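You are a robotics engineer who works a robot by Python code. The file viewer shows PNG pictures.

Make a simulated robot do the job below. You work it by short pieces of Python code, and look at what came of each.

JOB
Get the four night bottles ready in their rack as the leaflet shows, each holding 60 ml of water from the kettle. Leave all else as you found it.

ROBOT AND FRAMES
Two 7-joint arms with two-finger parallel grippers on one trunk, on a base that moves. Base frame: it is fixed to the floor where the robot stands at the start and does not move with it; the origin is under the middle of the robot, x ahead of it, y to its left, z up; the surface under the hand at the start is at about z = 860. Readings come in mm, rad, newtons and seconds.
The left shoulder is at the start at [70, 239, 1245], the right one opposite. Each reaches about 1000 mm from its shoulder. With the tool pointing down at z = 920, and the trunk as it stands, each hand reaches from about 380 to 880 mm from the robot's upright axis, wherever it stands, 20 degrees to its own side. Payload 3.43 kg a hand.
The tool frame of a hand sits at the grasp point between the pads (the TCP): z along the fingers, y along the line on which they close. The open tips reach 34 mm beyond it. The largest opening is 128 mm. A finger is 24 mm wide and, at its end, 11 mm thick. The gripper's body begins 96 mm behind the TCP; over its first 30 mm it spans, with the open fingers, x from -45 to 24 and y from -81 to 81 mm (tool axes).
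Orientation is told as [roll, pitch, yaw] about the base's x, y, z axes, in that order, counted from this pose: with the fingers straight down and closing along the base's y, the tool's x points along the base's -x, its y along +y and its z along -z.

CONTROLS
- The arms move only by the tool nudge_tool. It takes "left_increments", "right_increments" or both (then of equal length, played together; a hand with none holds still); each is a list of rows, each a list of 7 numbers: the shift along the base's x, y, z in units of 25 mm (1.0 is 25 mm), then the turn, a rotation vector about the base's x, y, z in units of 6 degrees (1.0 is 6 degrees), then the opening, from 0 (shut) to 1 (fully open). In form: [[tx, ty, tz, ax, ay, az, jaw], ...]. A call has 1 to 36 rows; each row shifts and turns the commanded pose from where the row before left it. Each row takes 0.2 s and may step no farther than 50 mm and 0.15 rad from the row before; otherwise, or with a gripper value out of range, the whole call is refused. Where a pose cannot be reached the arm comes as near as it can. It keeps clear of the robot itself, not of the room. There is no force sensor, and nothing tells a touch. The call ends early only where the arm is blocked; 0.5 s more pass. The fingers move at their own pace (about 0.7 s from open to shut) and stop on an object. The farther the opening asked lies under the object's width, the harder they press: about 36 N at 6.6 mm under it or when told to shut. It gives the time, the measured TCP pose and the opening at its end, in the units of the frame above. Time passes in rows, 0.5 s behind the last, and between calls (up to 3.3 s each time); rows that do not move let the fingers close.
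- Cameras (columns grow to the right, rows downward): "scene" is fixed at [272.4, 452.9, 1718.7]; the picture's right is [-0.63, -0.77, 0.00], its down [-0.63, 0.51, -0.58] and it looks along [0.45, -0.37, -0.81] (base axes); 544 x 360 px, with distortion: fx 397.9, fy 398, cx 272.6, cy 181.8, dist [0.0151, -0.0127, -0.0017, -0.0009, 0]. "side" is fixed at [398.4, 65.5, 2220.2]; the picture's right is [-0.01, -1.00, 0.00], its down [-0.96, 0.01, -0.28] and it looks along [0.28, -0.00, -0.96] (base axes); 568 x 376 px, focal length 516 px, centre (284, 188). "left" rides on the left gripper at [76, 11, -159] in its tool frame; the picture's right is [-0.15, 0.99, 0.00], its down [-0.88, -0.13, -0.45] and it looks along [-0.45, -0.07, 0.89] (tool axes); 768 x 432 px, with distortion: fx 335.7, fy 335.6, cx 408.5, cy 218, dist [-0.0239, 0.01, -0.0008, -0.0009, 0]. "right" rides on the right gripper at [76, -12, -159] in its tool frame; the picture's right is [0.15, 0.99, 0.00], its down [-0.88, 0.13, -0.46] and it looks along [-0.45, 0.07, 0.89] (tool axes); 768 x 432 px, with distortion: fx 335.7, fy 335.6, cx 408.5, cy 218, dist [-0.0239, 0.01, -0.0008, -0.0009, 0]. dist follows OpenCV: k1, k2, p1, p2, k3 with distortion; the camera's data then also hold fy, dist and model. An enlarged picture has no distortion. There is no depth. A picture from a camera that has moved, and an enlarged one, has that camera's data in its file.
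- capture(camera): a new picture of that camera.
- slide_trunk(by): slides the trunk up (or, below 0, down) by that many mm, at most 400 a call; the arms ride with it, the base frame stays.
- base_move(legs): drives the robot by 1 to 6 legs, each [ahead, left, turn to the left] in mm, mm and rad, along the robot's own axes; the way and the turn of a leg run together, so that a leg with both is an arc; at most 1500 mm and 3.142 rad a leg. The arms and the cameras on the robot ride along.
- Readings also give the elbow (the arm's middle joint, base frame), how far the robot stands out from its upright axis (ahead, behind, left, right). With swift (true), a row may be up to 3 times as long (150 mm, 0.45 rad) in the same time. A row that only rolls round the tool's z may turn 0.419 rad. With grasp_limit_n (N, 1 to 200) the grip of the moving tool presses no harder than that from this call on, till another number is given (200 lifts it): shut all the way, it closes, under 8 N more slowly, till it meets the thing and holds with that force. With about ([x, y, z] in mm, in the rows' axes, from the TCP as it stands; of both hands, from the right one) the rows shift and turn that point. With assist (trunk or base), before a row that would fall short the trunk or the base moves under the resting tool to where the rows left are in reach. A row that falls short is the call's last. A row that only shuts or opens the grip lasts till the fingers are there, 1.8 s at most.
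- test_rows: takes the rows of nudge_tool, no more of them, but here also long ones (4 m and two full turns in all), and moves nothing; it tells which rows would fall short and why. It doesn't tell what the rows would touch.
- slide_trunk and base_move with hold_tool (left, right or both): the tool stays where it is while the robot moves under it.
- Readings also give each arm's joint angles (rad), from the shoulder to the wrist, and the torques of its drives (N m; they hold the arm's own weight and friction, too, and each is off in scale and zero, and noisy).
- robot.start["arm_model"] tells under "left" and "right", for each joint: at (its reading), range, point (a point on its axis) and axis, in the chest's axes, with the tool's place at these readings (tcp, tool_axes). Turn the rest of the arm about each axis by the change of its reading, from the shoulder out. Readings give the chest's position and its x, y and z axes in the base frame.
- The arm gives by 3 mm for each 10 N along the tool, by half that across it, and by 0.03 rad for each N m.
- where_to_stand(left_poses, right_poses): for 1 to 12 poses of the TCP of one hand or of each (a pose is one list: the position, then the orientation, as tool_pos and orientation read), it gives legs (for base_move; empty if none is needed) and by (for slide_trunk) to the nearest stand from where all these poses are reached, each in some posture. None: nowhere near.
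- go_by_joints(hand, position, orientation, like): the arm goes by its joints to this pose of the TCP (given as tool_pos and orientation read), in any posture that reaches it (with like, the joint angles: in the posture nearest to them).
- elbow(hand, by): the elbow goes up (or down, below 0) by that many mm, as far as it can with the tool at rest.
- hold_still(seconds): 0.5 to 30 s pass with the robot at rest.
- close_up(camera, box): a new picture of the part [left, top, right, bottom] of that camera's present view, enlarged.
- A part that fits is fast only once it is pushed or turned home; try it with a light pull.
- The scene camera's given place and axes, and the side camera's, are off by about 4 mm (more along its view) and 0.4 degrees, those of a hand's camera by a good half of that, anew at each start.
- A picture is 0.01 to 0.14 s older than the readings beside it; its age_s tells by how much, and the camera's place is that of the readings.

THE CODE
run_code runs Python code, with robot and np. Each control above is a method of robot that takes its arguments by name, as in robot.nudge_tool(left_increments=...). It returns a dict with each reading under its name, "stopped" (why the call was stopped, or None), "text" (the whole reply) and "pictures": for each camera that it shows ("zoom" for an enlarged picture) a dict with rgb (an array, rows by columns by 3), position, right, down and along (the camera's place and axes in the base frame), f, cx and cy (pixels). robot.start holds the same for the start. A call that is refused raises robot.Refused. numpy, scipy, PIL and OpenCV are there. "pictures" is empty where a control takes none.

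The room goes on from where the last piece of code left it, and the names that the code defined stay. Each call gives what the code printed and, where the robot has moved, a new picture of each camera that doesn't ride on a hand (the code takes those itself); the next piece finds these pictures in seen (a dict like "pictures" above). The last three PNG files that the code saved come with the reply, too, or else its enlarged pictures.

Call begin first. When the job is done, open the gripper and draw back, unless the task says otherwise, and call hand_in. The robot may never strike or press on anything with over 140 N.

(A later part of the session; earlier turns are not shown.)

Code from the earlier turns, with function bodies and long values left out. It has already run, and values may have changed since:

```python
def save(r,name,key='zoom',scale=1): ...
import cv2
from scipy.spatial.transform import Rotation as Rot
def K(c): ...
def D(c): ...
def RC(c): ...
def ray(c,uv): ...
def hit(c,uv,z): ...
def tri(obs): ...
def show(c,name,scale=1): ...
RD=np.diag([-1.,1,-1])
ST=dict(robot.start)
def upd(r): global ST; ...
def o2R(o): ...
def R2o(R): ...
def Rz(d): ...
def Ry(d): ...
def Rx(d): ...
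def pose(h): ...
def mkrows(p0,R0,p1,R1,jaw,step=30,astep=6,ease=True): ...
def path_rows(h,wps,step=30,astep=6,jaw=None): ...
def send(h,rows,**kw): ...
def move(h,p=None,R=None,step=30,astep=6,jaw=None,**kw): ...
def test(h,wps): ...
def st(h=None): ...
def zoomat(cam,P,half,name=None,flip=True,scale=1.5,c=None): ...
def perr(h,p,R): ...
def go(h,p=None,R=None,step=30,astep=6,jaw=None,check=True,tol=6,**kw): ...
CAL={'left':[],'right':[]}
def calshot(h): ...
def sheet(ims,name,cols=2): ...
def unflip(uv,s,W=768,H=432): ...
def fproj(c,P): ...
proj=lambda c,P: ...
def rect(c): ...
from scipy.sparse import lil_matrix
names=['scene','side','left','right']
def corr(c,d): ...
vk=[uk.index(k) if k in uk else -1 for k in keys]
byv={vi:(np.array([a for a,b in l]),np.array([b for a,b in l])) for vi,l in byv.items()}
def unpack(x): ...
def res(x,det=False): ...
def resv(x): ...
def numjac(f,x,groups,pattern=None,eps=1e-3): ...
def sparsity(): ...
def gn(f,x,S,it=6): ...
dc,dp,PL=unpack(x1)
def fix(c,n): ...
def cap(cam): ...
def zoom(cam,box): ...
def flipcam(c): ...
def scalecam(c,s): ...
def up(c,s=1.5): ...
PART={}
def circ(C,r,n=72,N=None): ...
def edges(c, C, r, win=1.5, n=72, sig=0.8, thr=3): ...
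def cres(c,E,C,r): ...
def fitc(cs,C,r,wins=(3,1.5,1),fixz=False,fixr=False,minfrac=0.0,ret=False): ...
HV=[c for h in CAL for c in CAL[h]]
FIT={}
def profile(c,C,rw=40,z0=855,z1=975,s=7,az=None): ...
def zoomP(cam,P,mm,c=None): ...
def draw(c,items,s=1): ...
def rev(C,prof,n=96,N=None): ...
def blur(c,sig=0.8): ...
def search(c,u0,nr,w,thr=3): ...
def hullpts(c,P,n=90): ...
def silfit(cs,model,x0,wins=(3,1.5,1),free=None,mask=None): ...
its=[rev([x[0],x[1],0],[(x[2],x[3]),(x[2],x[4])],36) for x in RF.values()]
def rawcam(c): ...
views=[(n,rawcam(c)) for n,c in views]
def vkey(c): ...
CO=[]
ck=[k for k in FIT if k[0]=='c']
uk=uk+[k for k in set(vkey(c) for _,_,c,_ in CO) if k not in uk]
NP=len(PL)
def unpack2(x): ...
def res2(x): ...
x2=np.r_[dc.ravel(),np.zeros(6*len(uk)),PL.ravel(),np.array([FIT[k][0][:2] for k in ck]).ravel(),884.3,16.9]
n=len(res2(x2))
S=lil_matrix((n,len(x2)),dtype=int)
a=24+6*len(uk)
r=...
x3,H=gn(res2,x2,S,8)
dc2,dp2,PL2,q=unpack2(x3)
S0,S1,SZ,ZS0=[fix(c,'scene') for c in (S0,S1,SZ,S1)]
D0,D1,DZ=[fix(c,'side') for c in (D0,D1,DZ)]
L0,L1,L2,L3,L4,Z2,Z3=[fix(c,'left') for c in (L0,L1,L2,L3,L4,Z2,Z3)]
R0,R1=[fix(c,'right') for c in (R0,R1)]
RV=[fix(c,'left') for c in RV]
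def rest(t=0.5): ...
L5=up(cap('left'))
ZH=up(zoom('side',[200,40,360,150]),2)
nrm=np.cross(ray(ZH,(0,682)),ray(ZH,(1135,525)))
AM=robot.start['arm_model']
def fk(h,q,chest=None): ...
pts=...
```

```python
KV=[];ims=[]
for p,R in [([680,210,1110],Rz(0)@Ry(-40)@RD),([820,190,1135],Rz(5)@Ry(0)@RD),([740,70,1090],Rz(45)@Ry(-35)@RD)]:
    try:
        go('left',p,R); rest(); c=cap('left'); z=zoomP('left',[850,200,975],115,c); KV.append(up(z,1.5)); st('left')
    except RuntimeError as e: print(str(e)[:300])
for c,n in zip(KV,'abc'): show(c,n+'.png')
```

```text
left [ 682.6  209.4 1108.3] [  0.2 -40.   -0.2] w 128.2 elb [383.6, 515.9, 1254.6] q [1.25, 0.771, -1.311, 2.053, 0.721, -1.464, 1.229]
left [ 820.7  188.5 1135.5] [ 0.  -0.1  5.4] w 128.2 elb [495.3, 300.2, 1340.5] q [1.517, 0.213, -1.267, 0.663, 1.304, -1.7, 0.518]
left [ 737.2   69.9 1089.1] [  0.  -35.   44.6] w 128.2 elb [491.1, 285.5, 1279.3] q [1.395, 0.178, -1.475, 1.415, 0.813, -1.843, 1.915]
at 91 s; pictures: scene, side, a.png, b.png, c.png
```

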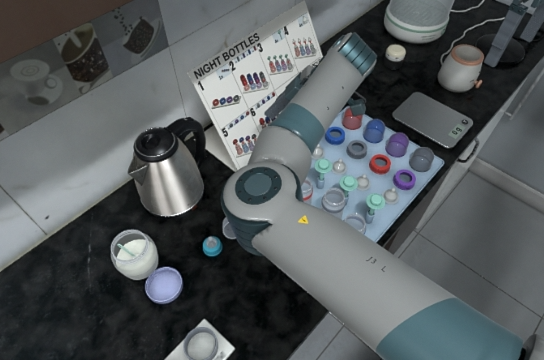

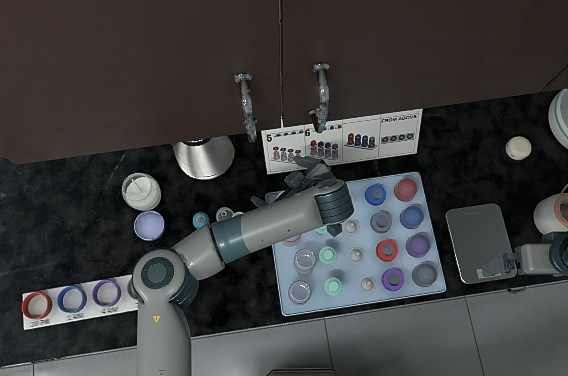

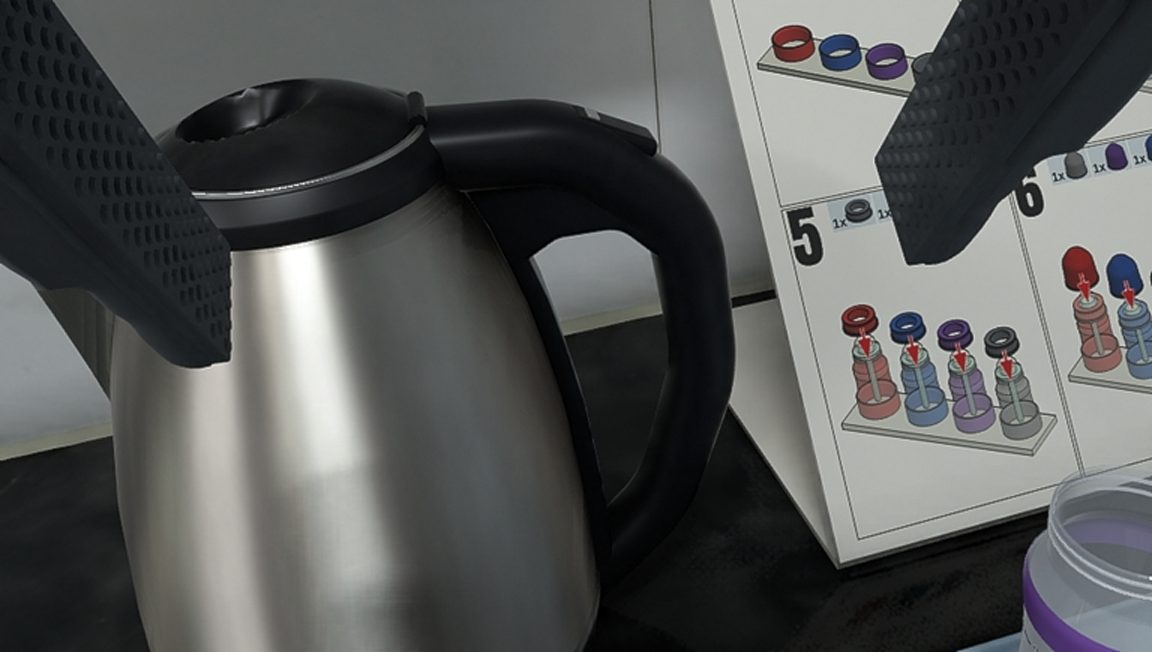

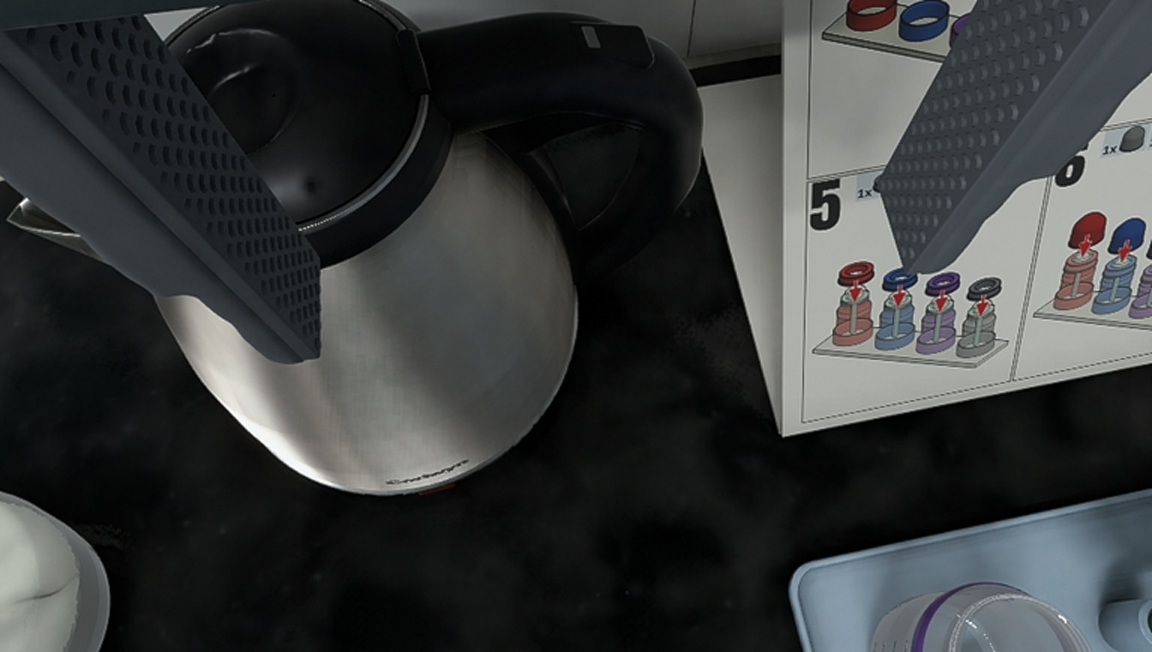

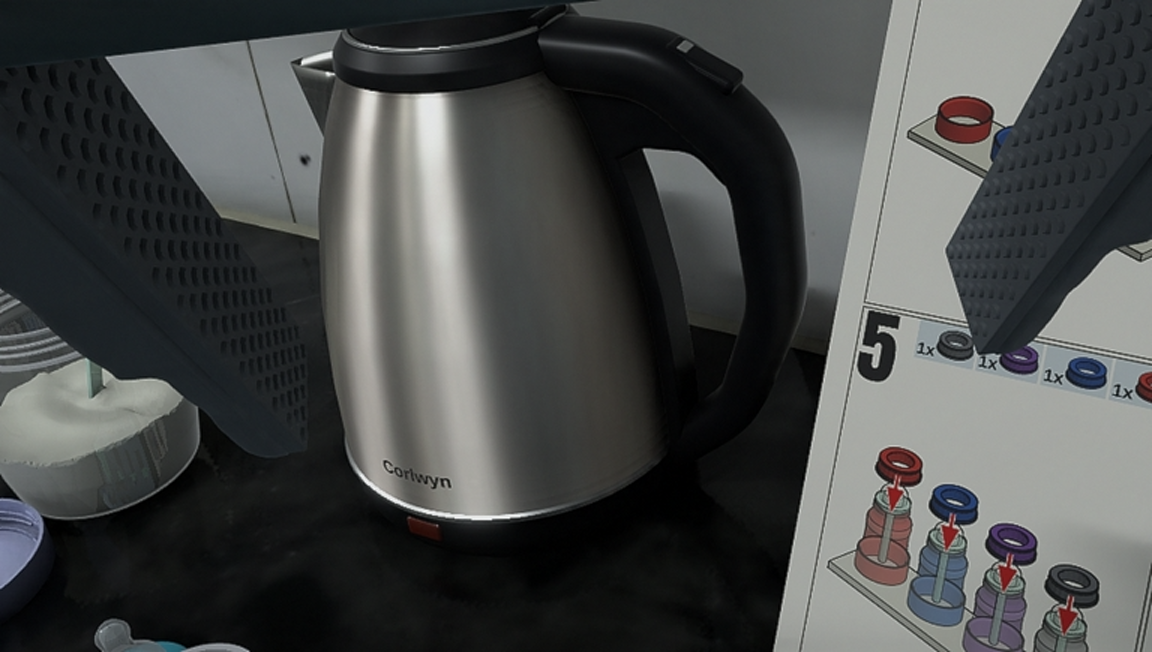

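```python
prev=seen
S2=cap('scene'); D2=cap('side')
show(np.vstack([np.hstack([S1['rgb'][100:300,80:300],prev['scene']['rgb'][100:300,80:300],S2['rgb'][100:300,80:300]]),np.hstack([D0['rgb'][90:290,90:310],prev['side']['rgb'][90:290,90:310],D2['rgb'][90:290,90:310]])]),'a.png',2.3)
Z2u=up(Z2,1.5)
print('switch mark',tri([(KV[0],(590,113)),(KV[1],(592,37))]), tri([(KV[1],(592,37)),(KV[2],(685,46))]))
print('red lamp',tri([(Z2u,(604,612)),(KV[1],(436,490))]),tri([(Z2u,(604,612)),(KV[2],(424,528))]))
print('spout',tri([(Z2u,(309,213)),(KV[1],(7,221))]),tri([(Z2u,(309,213)),(KV[2],(291,63))]))
print('leaflet corner',tri([(KV[0],(838,568)),(KV[1],(783,436))]))
```

```text
switch mark (array([ 941.49 ,  184.38 , 1020.006]), [array([-12.6,   0.1]), array([14.6,  1.6])]) (array([ 912.663,  190.229, 1060.538]), [array([-0.6,  0.8]), array([ 0.7, -0.5])])
red lamp (array([819.237, 270.724, 817.53 ]), [array([-10.9,  -2.7]), array([9.9, 5.2])]) (array([808.132, 276.106, 849.265]), [array([-19.6, -37.5]), array([-11.1,  43.7])])
spout (array([ 871.849,  371.352, 1032.59 ]), [array([-4.6, -2.7]), array([8.2, 3.3])]) (array([ 868.002,  370.207, 1037.947]), [array([ -3.6, -11.6]), array([ 0.3, 12.8])])
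leaflet corner (array([829.702, 110.548, 862.007]), [array([ 1. , -0.1]), array([-0.9, -0.1])])
at 91 s; pictures: a.png
```

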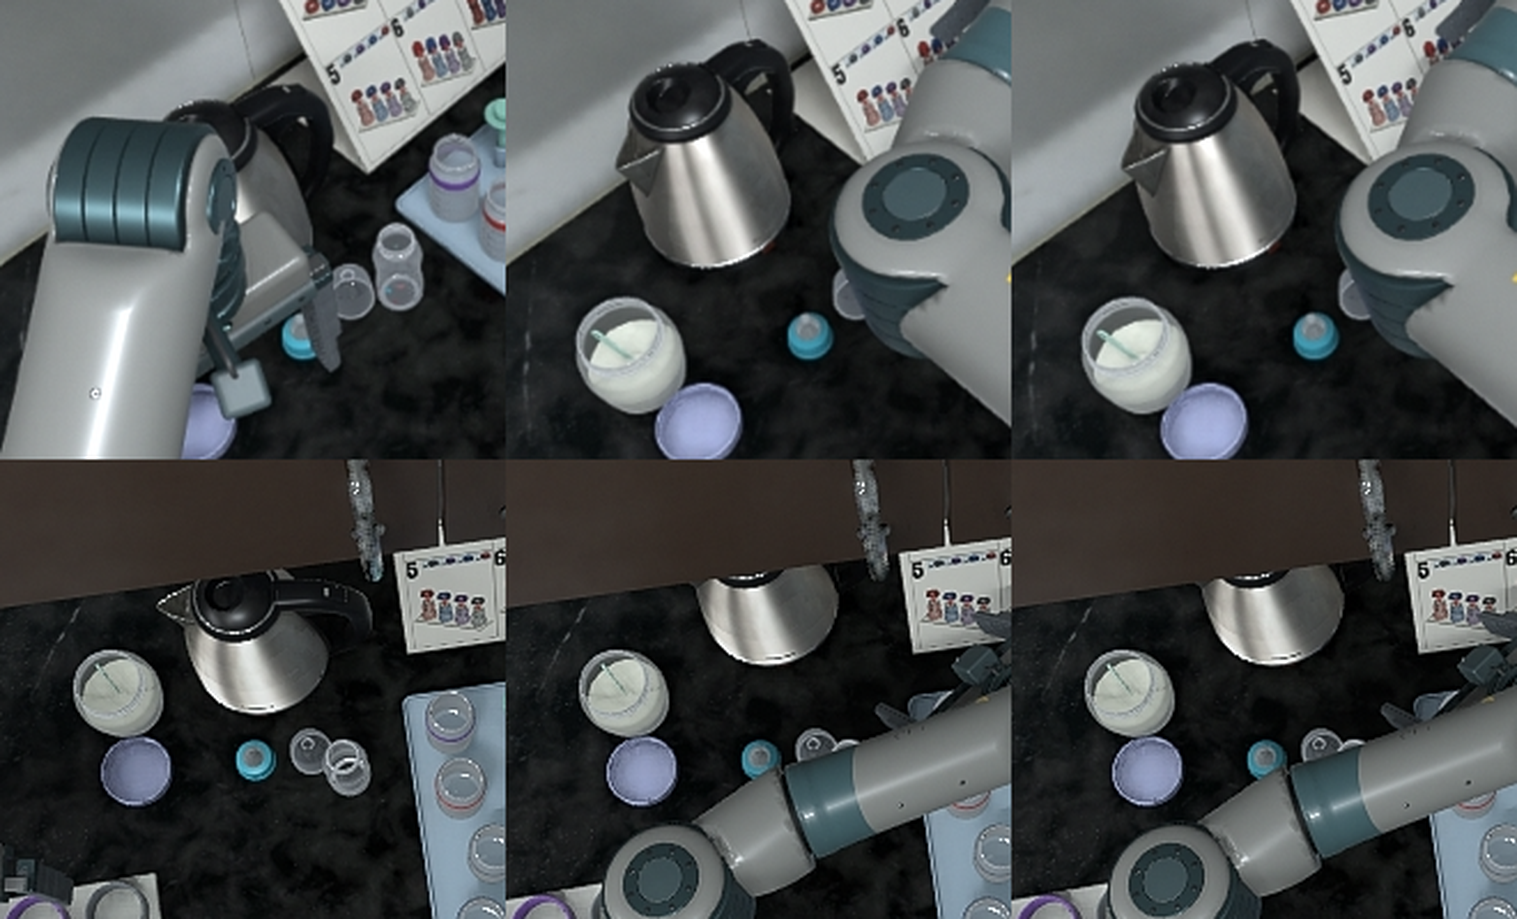

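```python
L1u=up(L1,1.5); L2u=up(L2,1.5)
print('old spout',tri([(Z2u,(309,213)),(L1u,(663,467)),(D0,(159,154)),(S0,(137,186))]))
print('old switch mark',tri([(KV[0],(590,113)),(D0,(150+707/2*(120*568/376)/568-(120*568/376-120)/2,120+173/2*120/376))]))
print('old lamp',tri([(Z2u,(604,612)),(up(L3,1.5),(371,516))]))
print('new spout',tri([(KV[1],(7,221)),(KV[2],(291,63))]))
print('new lamp',tri([(KV[1],(436,490)),(KV[2],(424,528))]))
go('left',[640,120,1160],Rz(30)@Ry(-35)@RD); rest()
c=cap('left'); KV.append(up(zoomP('left',[900,250,975],140,c),1.5)); show(KV[-1],'a.png')
ZS2=up(zoom('scene',[110,105,240,230]),2); show(ZS2,'b.png')
```

```text
old spout (array([ 825.525,  367.898, 1045.147]), [array([5.7, 2.7]), array([ 0.4, -1.3]), array([-0.2,  0.2]), array([-1.1,  0.2])])
old switch mark (array([ 835.375,  189.063, 1059.658]), [array([0.7, 0.1]), array([-0.1, -0. ])])
old lamp (array([766.302, 280.649, 863.457]), [array([-0.9,  2.1]), array([ 0.4, -1.1])])
new spout (array([ 866.924,  365.99 , 1044.65 ]), [array([-0.4,  0.5]), array([ 0.4, -0.1])])
new lamp (array([811.784, 265.579, 876.32 ]), [array([-0.2,  0.4]), array([ 0.4, -0.2])])
at 94 s; pictures: scene, side, a.png, b.png
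```

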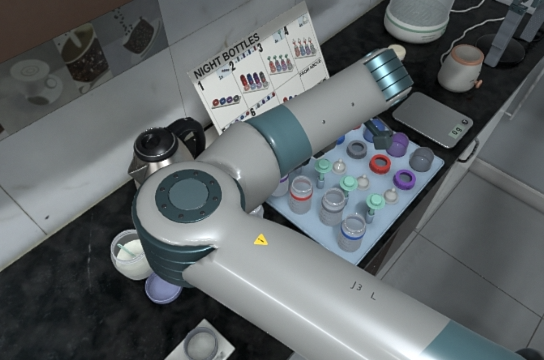

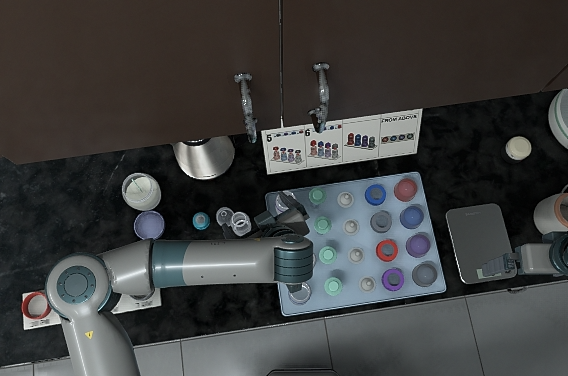

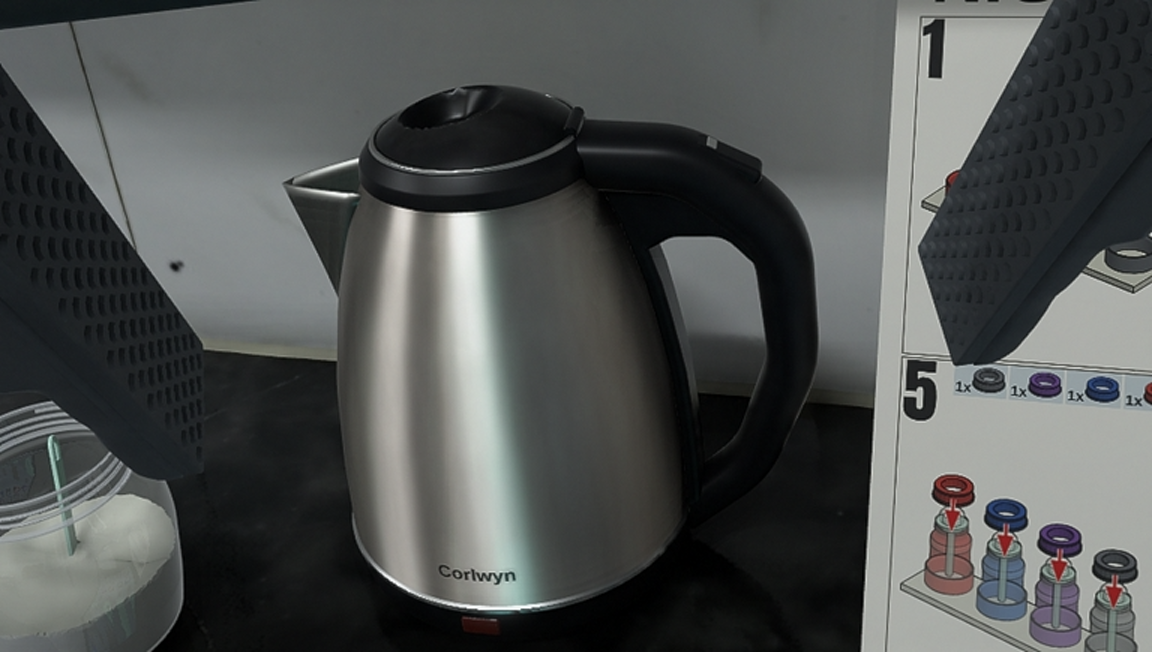

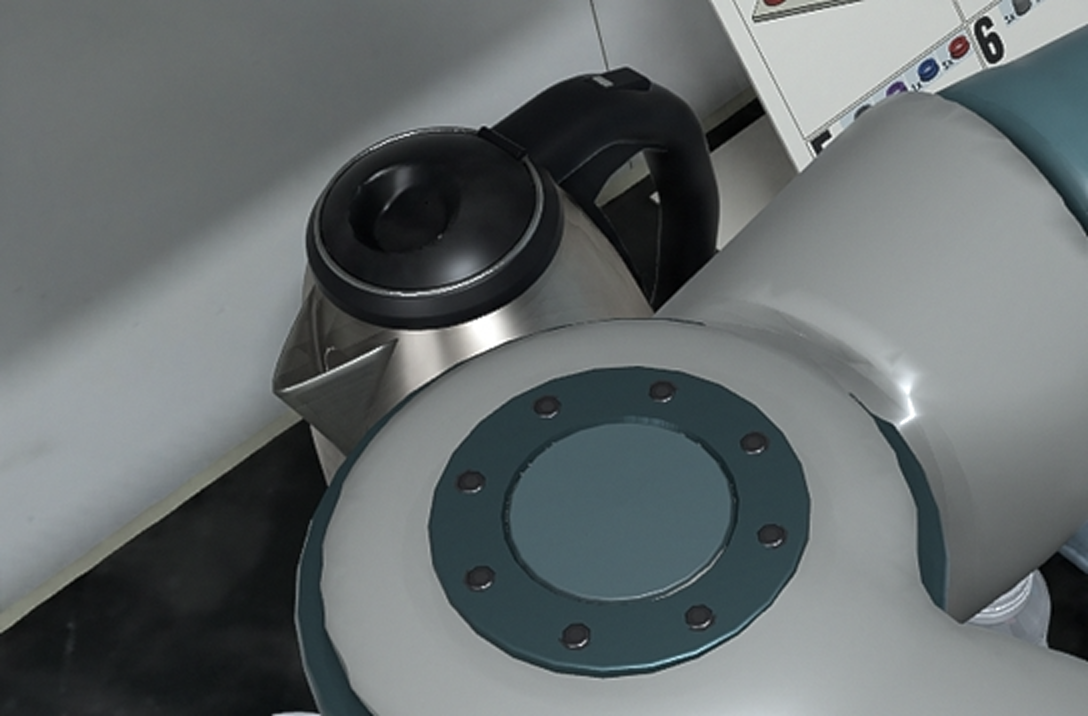

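```python
sp,e=tri([(KV[1],(7,221)),(KV[2],(291,63)),(KV[3],(283,184)),(ZS2,(275,391))]); print(sp,e)
mk,e=tri([(KV[1],(592,37)),(KV[2],(685,46)),(KV[3],(711,143)),(ZS2,(602,80))]); print(mk,e)
kd=(sp-mk); kd[2]=0; kd/=np.linalg.norm(kd); kaz=np.degrees(np.arctan2(kd[1],kd[0])); print(kaz)
KC=sp-kd*88
x,i=fitc([KV[1],KV[3],ZS2,KV[2]],[KC[0],KC[1],1066],42,wins=(4,2,1)); print('lid ring',x,i)
show(np.hstack([profile(KV[3],KC,150,850,1110,3,az=kaz+180),profile(KV[2],KC,150,850,1110,3,az=kaz+180)]),'a.png')
KO=np.array([830.4,280,0])
show(profile(L1u,KO,150,850,1110,4,az=93.2+180),'b.png')
```

```text
[ 866.566  365.011 1045.274] [array([1.5, 0.5]), array([ 0.7, -1. ]), array([-0.6, -0.2]), array([-0.2,  0.9])]
[ 913.147  190.315 1060.502] [array([-0.9, -0.4]), array([ 1.3, -0.8]), array([-0.4, -0.2]), array([0.9, 1.2])]
104.93007111703712
lid ring [ 888.631  280.106 1069.628   42.224] (4, 173, 0.64)
at 94 s; pictures: a.png, b.png
```

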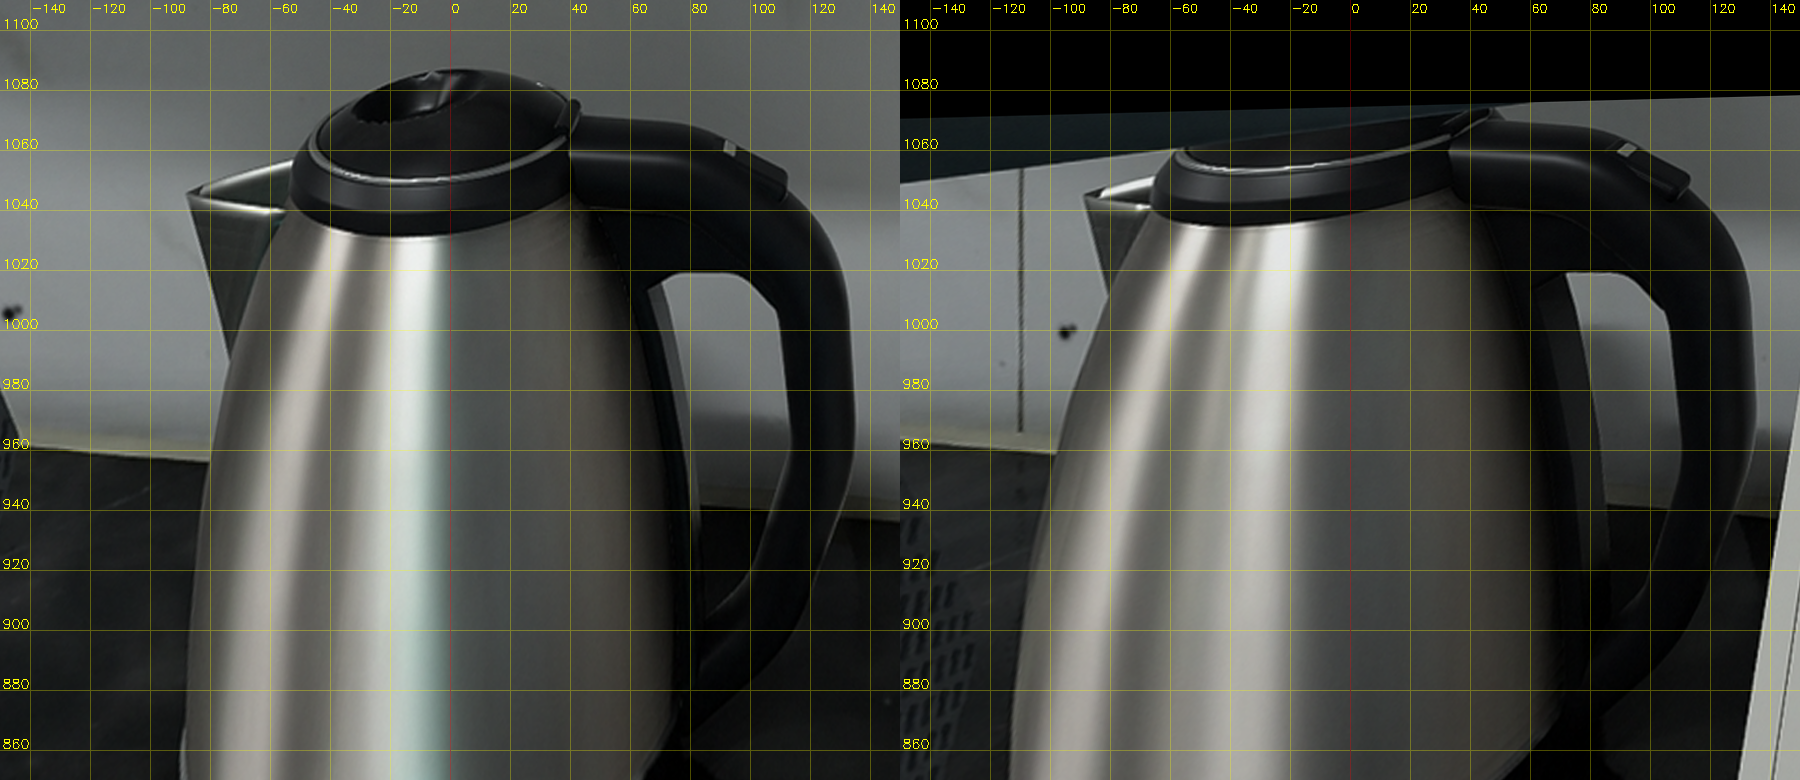

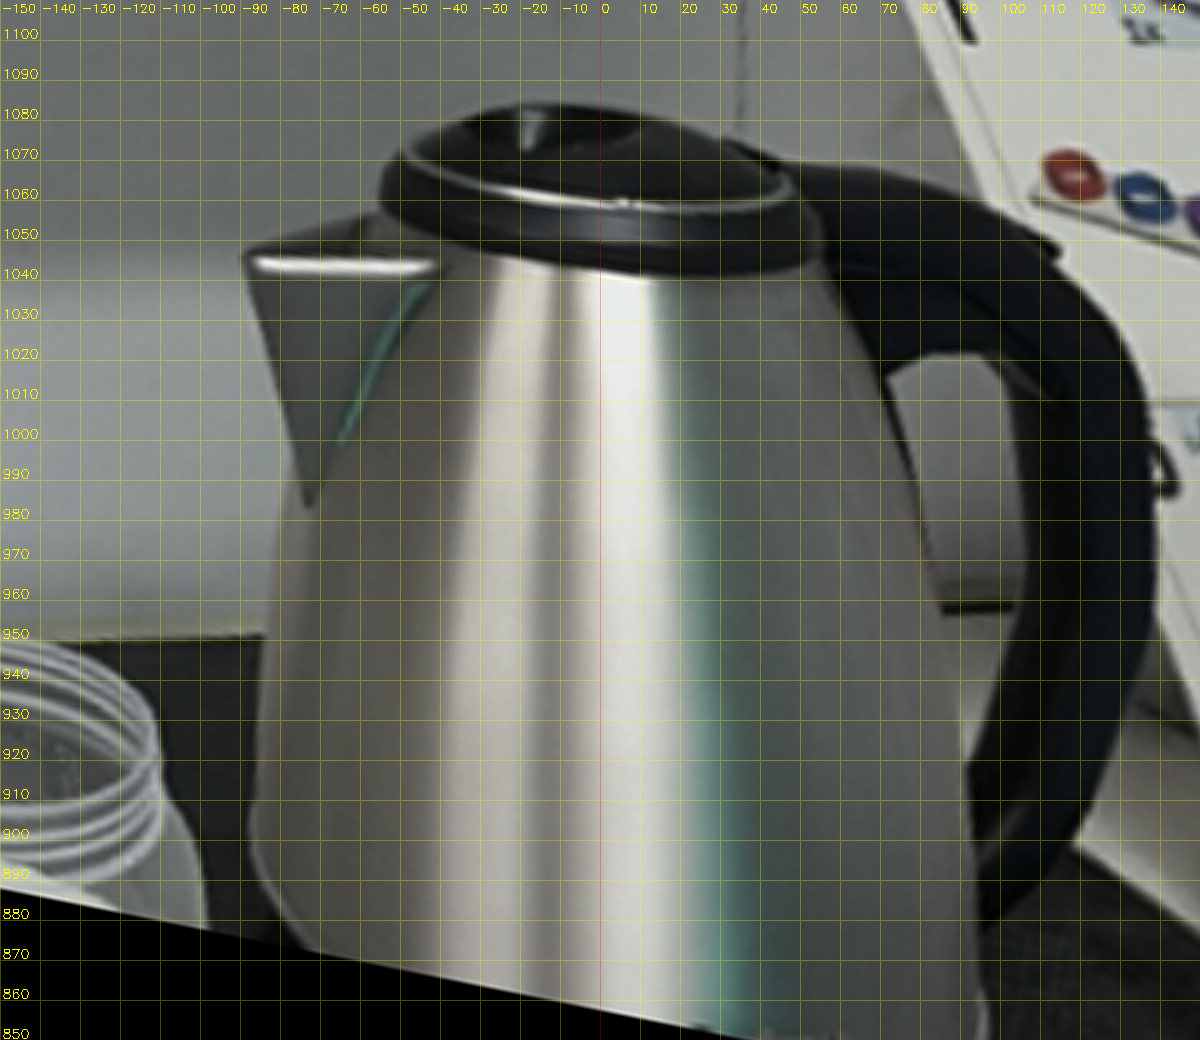

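```python
KET0=dict(C=np.array([830.4,280.0]),az=93.2)   # where the kettle stood at the start
KET=dict(C=np.array([888.9,280.1]),az=104.9)
def planeview(c,O,eu,ev,u0,u1,v0,v1,s=4,g=20):
    W=int((u1-u0)*s);H=int((v1-v0)*s); u,v=np.meshgrid(np.arange(W),np.arange(H))
    P=np.array(O,float)+(u.reshape(-1,1)/s+u0)*np.array(eu)+(v1-v.reshape(-1,1)/s)*np.array(ev)
    m=proj(c,P).astype(np.float32).reshape(H,W,2); im=cv2.remap(c['rgb'],m[...,0],m[...,1],cv2.INTER_CUBIC); ov=im.copy()
    for z in range(int(np.ceil(v0/g)*g),int(v1),g):
        y=int((v1-z)*s); cv2.line(ov,(0,y),(W,y),(255,255,0) if z else (255,0,0),1)
        for q in(im,ov): cv2.putText(q,str(z),(2,y-2),0,0.45,(255,255,0),1)
    for r in range(int(np.ceil(u0/g)*g),int(u1),g):
        x=int((r-u0)*s); cv2.line(ov,(x,0),(x,H),(255,255,0) if r else (255,0,0),1)
        for q in(im,ov): cv2.putText(q,str(r),(x+1,12),0,0.4,(255,255,0),1)
    return cv2.addWeighted(im,.7,ov,.3,0)
go('left',[600,150,1230],Rz(10)@Ry(-40)@RD,step=20,astep=4)
Rh=Rz(-40)@Ry(-90)@RD
go('left',[600,130,1280],Rh,step=20,astep=4,jaw=0.5); rest(); p,R=pose('left'); st('left')
z=zoomP('side',p-R[:,2]*100,170); A=planeview(z,p,R[:,2],R[:,1],-300,50,-110,110,3.5)
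go('left',None,Rh@Rz(-90),astep=6); rest(); p,R=pose('left'); st('left')
z=zoomP('side',p-R[:,2]*100,170); B=planeview(z,p,R[:,2],R[:,0],-300,50,-80,140,3.5)
show(A,'a.png'); show(B,'b.png')
```

```text
left [ 599.9  130.9 1281.7] [-15.4 -89.8 -24.4] w 64.0 elb [302.1, 600.3, 1304.7] q [1.407, 1.07, -1.585, 2.388, -0.239, -0.628, 1.656]
left [ 599.8  131.1 1281.7] [-90.2   0.2  50.2] w 64.0 elb [287.1, 584.5, 1206.3] q [0.923, 0.997, -0.99, 2.389, 0.138, -0.616, 2.707]
at 105 s; pictures: scene, side, a.png, b.png
```

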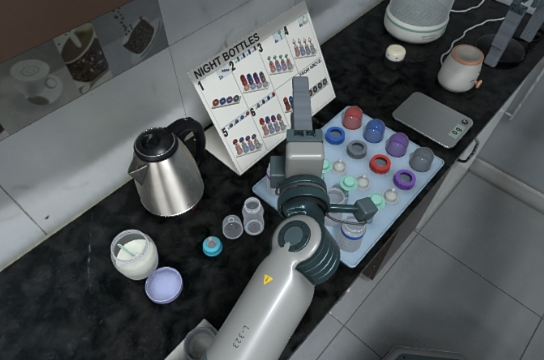

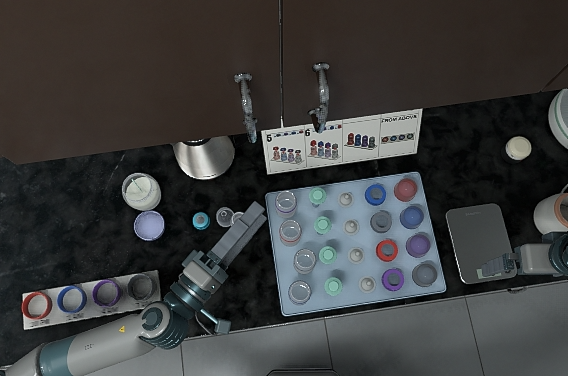

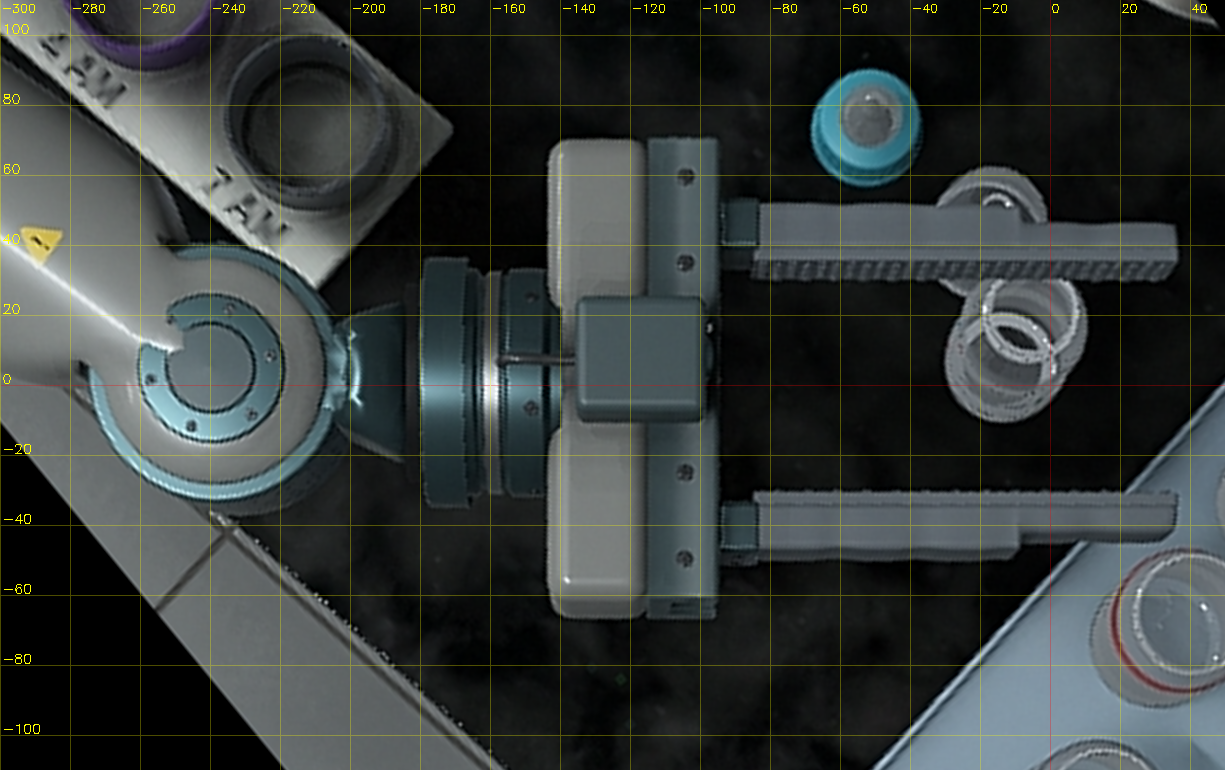

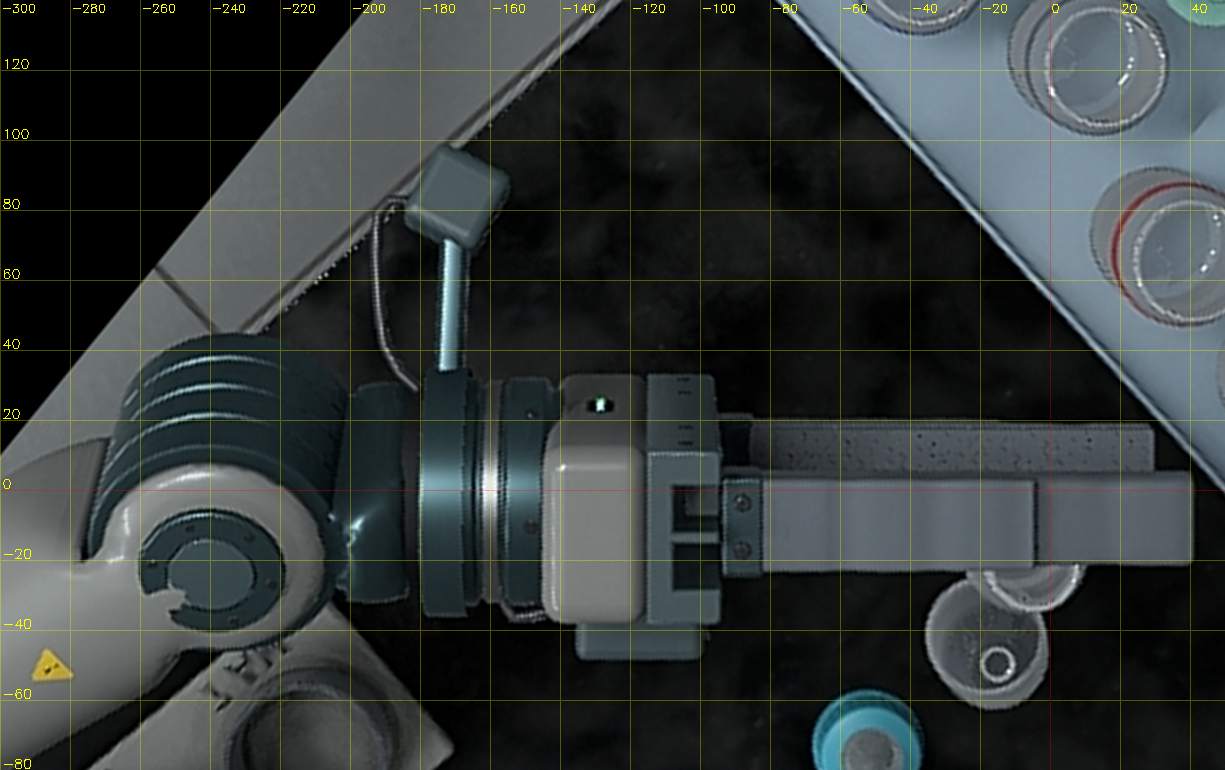

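```python
go('left',None,Rh,astep=6)
go('left',[560,380,1230],Rz(0)@Ry(-20)@RD,step=20,astep=4,jaw=1.0)
R1u=up(R1,1.5); L3u=up(L3,1.5); L4u=up(L4,1.5); L2u=up(L2,1.5)
print('jar mouth',tri([(L2u,(346,497)),(L1u,(613,592)),(D0,(139,187))]))
print('small bottle',tri([(L2u,(742,466)),(L3u,(507,409)),(D0,(241,220))]))
print('small cap',tri([(L2u,(663,528)),(D0,(226,213))]))
print('small teat',tri([(L2u,(586,567)),(D0,(199,219))]))
print('warmer top',tri([(R1u,(1035,288)),(L3u,(973,225)),(S0,(467,54))]))
print('cream',tri([(L2u,(1087,291)),(S0,(396,51)),(D0,(518,147))]))
print('scale T',tri([(R1u,(800,457)),(S0,(465,121))]))
print('table leg',hit(L4u,(1050,538),0),'wall foot',hit(L4u,(720,490),0),hit(L4u,(1140,528),0))
go('left',[450,520,1280],Rz(75)@Ry(-30)@RD,step=20,astep=5); rest(); c=cap('left'); LL=up(c); show(LL,'a.png')
go('right',[480,-420,1250],Rz(-75)@Ry(-20)@RD,step=20,astep=5); rest(); c=cap('right'); RR=up(c); show(RR,'b.png'); st()
```

```text
jar mouth (array([767.066, 437.334, 966.556]), [array([ 4. , -0.2]), array([2. , 0.8]), array([-1.7, -0.3])])
small bottle (array([680.811, 175.792, 967.168]), [array([3.3, 2.8]), array([ 2.1, -1.1]), array([-1.1, -1. ])])
small cap (array([712.339, 219.266, 907.277]), [array([3. , 1.2]), array([-0.7, -0.6])])
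small teat (array([695.211, 288.284, 912.317]), [array([2.6, 0.9]), array([-0.6, -0.4])])
warmer top (array([ 698.014, -664.618,  963.307]), [array([ 0. , -0.7]), array([-0.6,  0.1]), array([0.4, 0.2])])
cream (array([ 882.598, -564.822,  919.25 ]), [array([1.1, 0.6]), array([-0.4, -0.4]), array([-0.1,  0.2])])
scale T (array([ 560.268, -508.753,  884.016]), [array([-0., -0.]), array([0., 0.])])
table leg [ -247.695 -1302.693     0.   ] wall foot [  588.088 -1269.27      0.   ] [ -456.944 -1418.635     0.   ]
left [ 448.8  519.3 1278.9] [ -0.2 -29.7  75. ] w 128.1 elb [184.5, 645.4, 1423.8] q [2.238, 1.319, -1.894, 2.218, 1.438, -2.012, 2.068]
right [ 481.  -420.9 1250.7] [ -0.3 -20.1 -74.7] w 128.2 elb [256.1, -612.7, 1438.6] q [2.059, 1.136, -1.78, 2.182, -1.531, 1.89, -0.853]
at 123 s; pictures: scene, side, a.png, b.png
```

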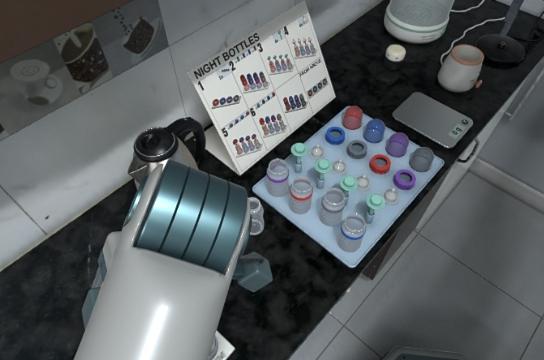

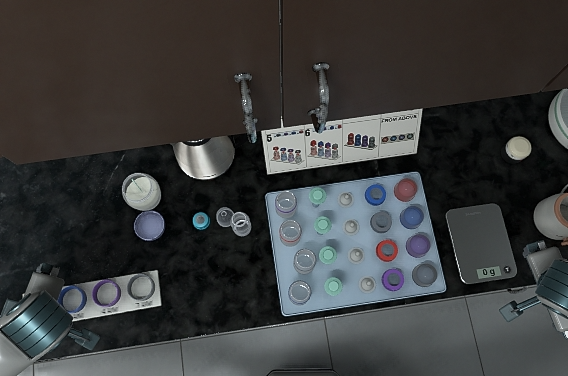

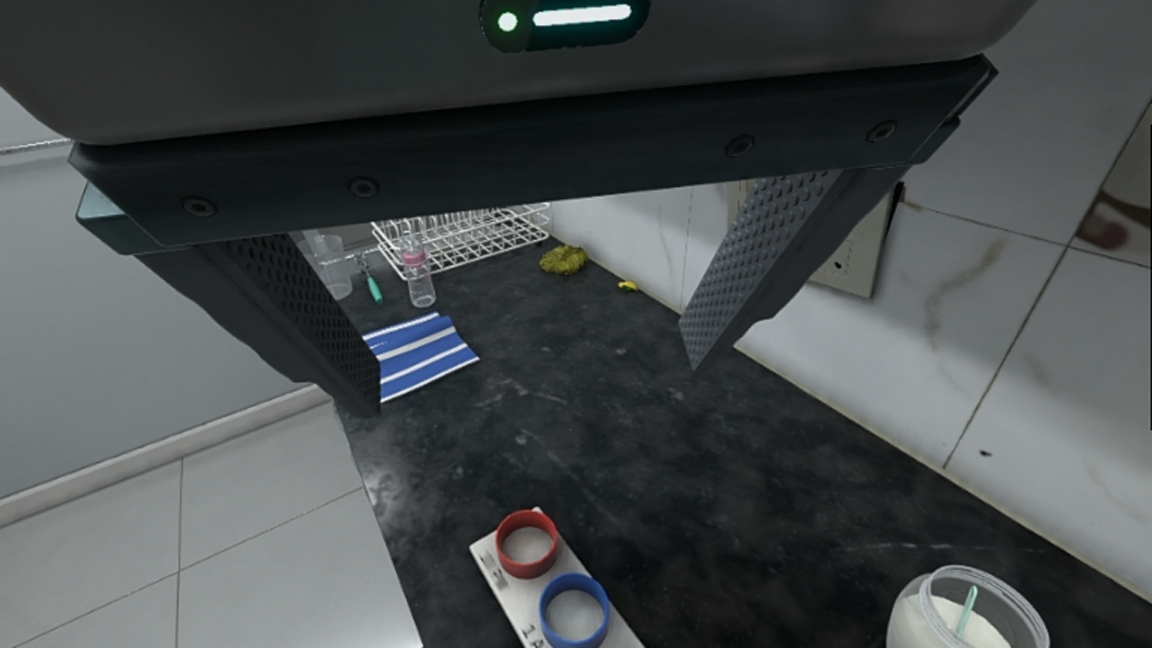

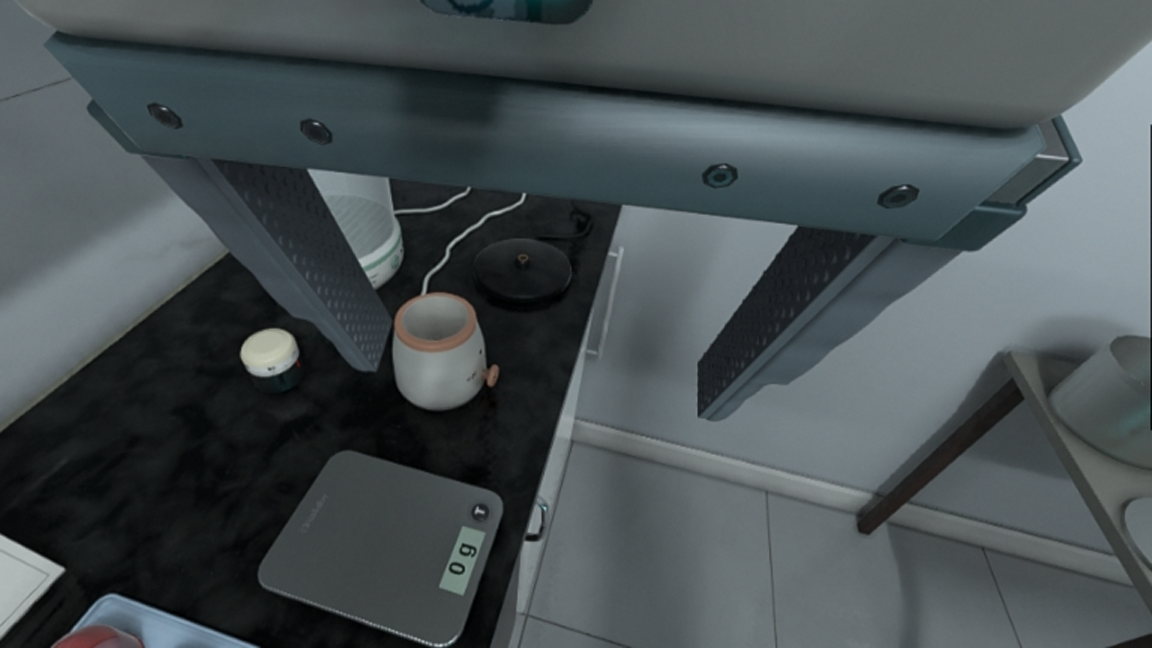

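```python
D3=cap('side'); ZSC=up(zoom('side',[430,190,570,290]),2); S3=cap('scene')
T_,e=tri([(R1u,(800,457)),(RR,(481,511)),(S0,(465,121))]); print('T',T_,e)
for a,b in [((704,442),(438,587)),((775,443),(465,529)),((779,473),(485,534)),((706,472),(463,597))]: print(tri([(R1u,a),(RR,b)]))
print('corners',[hit(RR,u,T_[2]).round(0) for u in [(340,446),(510,492),(452,655),(252,578)]])
CA=8.0; cn=np.array([np.cos(np.radians(CA)),np.sin(np.radians(CA)),0]); ct=np.array([-cn[1],cn[0],0]); ez=np.array([0,0,1.])
def nt(P): return np.array([P[0]*cn[0]+P[1]*cn[1],P[0]*ct[0]+P[1]*ct[1]])
def W(n,t,z=0): return n*cn+t*ct+z*ez
print('edge',[nt(hit(D3,u,860)) for u in [(60,360),(300,320),(500,292)]], 'wall',[nt(hit(RR,u,860)) for u in [(10,425),(220,256)]])
# bottles: the coloured band, as a short cylinder
HV=[c for h in CAL for c in CAL[h]]+[L3,L4,Z3,R0,R1]
for k in ['b_blue','b_grey','b_red','b_purple']:
    x,i=silfit(HV,lambda x:rev([x[0],x[1],0],[(x[2],x[3]),(x[2],x[4])]),[*PART[k][:2],28,927,939],wins=(2,1.2,1)); print(k,x.round(2),len(i),np.mean([b for a,b in i]).round(2))
    x2,i2=fitc(HV,[x[0],x[1],957],23,wins=(1.5,1),fixz=True); print(x2,i2)
    FIT[k]=x
its=[rev([x[0],x[1],0],[(x[2],x[3]),(x[2],x[4]),(22.5,961),(26,864)],36) for k,x in FIT.items() if k[0]=='b']
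show(draw(up(Z3,2),its),'a.png'); show(draw(up(CAL['left'][15],3),its)[750:1296,350:1500],'b.png')
```

```text
Traceback (most recent call last):
  File "code32", line 2, in <module>
    D3=cap('side'); ZSC=up(zoom('side',[430,190,570,290]),2); S3=cap('scene')
                           ~~~~^^^^^^^^^^^^^^^^^^^^^^^^^^
  File "code14", line 13, in zoom
    c=fix(robot.close_up(camera=cam,box=[int(round(b)) for b in box])['pictures']['zoom'],cam)
          ~~~~~~~~~~~~~~^^^^^^^^^^^^^^^^^^^^^^^^^^^^^^^^^^^^^^^^^^^^^
Refused: 570 is not a number from 0 to 568
at 123 s; pictures: none, as the robot has not moved
```

```python
D3=cap('side'); S3=cap('scene')
T_,e=tri([(R1u,(800,457)),(RR,(481,511)),(S0,(465,121))]); print('T',T_,e)
for a,b in [((704,442),(438,587)),((775,443),(465,529)),((779,473),(485,534)),((706,472),(463,597))]: print(tri([(R1u,a),(RR,b)]))
print('corners',[hit(RR,u,T_[2]).round(0) for u in [(340,446),(510,492),(452,655),(252,578)]])
CA=8.0; cn=np.array([np.cos(np.radians(CA)),np.sin(np.radians(CA)),0]); ct=np.array([-cn[1],cn[0],0]); ez=np.array([0,0,1.])
def nt(P): return np.array([P[0]*cn[0]+P[1]*cn[1],P[0]*ct[0]+P[1]*ct[1]])
def NT(n,t,z=0): return n*cn+t*ct+z*ez
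print('edge',[nt(hit(D3,u,860)) for u in [(60,360),(300,320),(500,292)]], 'wall',[nt(hit(RR,u,860)) for u in [(10,425),(220,256)]])
HV=[c for h in CAL for c in CAL[h]]+[L3,L4,Z3,R0,R1]
for k in ['b_blue','b_grey','b_red','b_purple']:
    x,i=silfit(HV,lambda x:rev([x[0],x[1],0],[(x[2],x[3]),(x[2],x[4])]),[*PART[k][:2],28,927,939],wins=(2,1.2,1)); print(k,x.round(2),len(i),np.mean([b for a,b in i]).round(2))
    x2,i2=fitc(HV,[x[0],x[1],957],23,wins=(1.5,1),fixz=True); print(x2,i2)
    FIT[k]=x
its=[rev([x[0],x[1],0],[(x[2],x[3]),(x[2],x[4]),(22.5,961),(26,864)],36) for k,x in FIT.items() if k[0]=='b']
show(draw(up(Z3,2),its),'a.png'); show(draw(up(CAL['left'][15],3),its)[750:1296,350:1500],'b.png')
```

```text
T [ 559.971 -511.02   881.884] [array([1.6, 1.3]), array([-2.2,  0.3]), array([0.3, 0.2])]
(array([ 550.817, -421.751,  918.725]), [array([0.8, 0.8]), array([-0.9,  0.4])])
(array([ 548.494, -463.608,  945.997]), [array([2. , 2.4]), array([-2.3,  0.6])])
(array([ 544.857, -493.141,  880.181]), [array([0.7, 1.3]), array([-1.1,  0.1])])
(array([ 528.251, -423.151,  919.589]), [array([1.1, 1.4]), array([-1.4,  0.4])])
corners [array([ 734., -513.,  882.]), array([ 540., -543.,  882.]), array([ 521., -391.,  882.]), array([ 715., -369.,  882.])]
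edge [array([431.585, 576.121]), array([438.734, -34.203]), array([ 431.649, -558.488])] wall [array([1038.774, -532.901]), array([1044.883, -880.869])]
b_blue [503.04  28.61  27.89 929.03 940.63] 22 0.62
[503.019  27.974 957.     23.374] (19, 826, 0.6)
b_grey [581.87  14.38  27.72 928.84 939.28] 35 0.64
[581.924  13.78  957.     22.963] (36, 1639, 0.62)
b_red [656.21  50.16  27.53 927.94 938.72] 42 0.58
[656.408  50.432 957.     23.194] (38, 1914, 0.6)
b_purple [732.55  60.81  27.72 928.15 939.76] 41 0.6
[732.95   61.154 957.     23.218] (38, 1655, 0.57)
at 123 s; pictures: a.png, b.png
```

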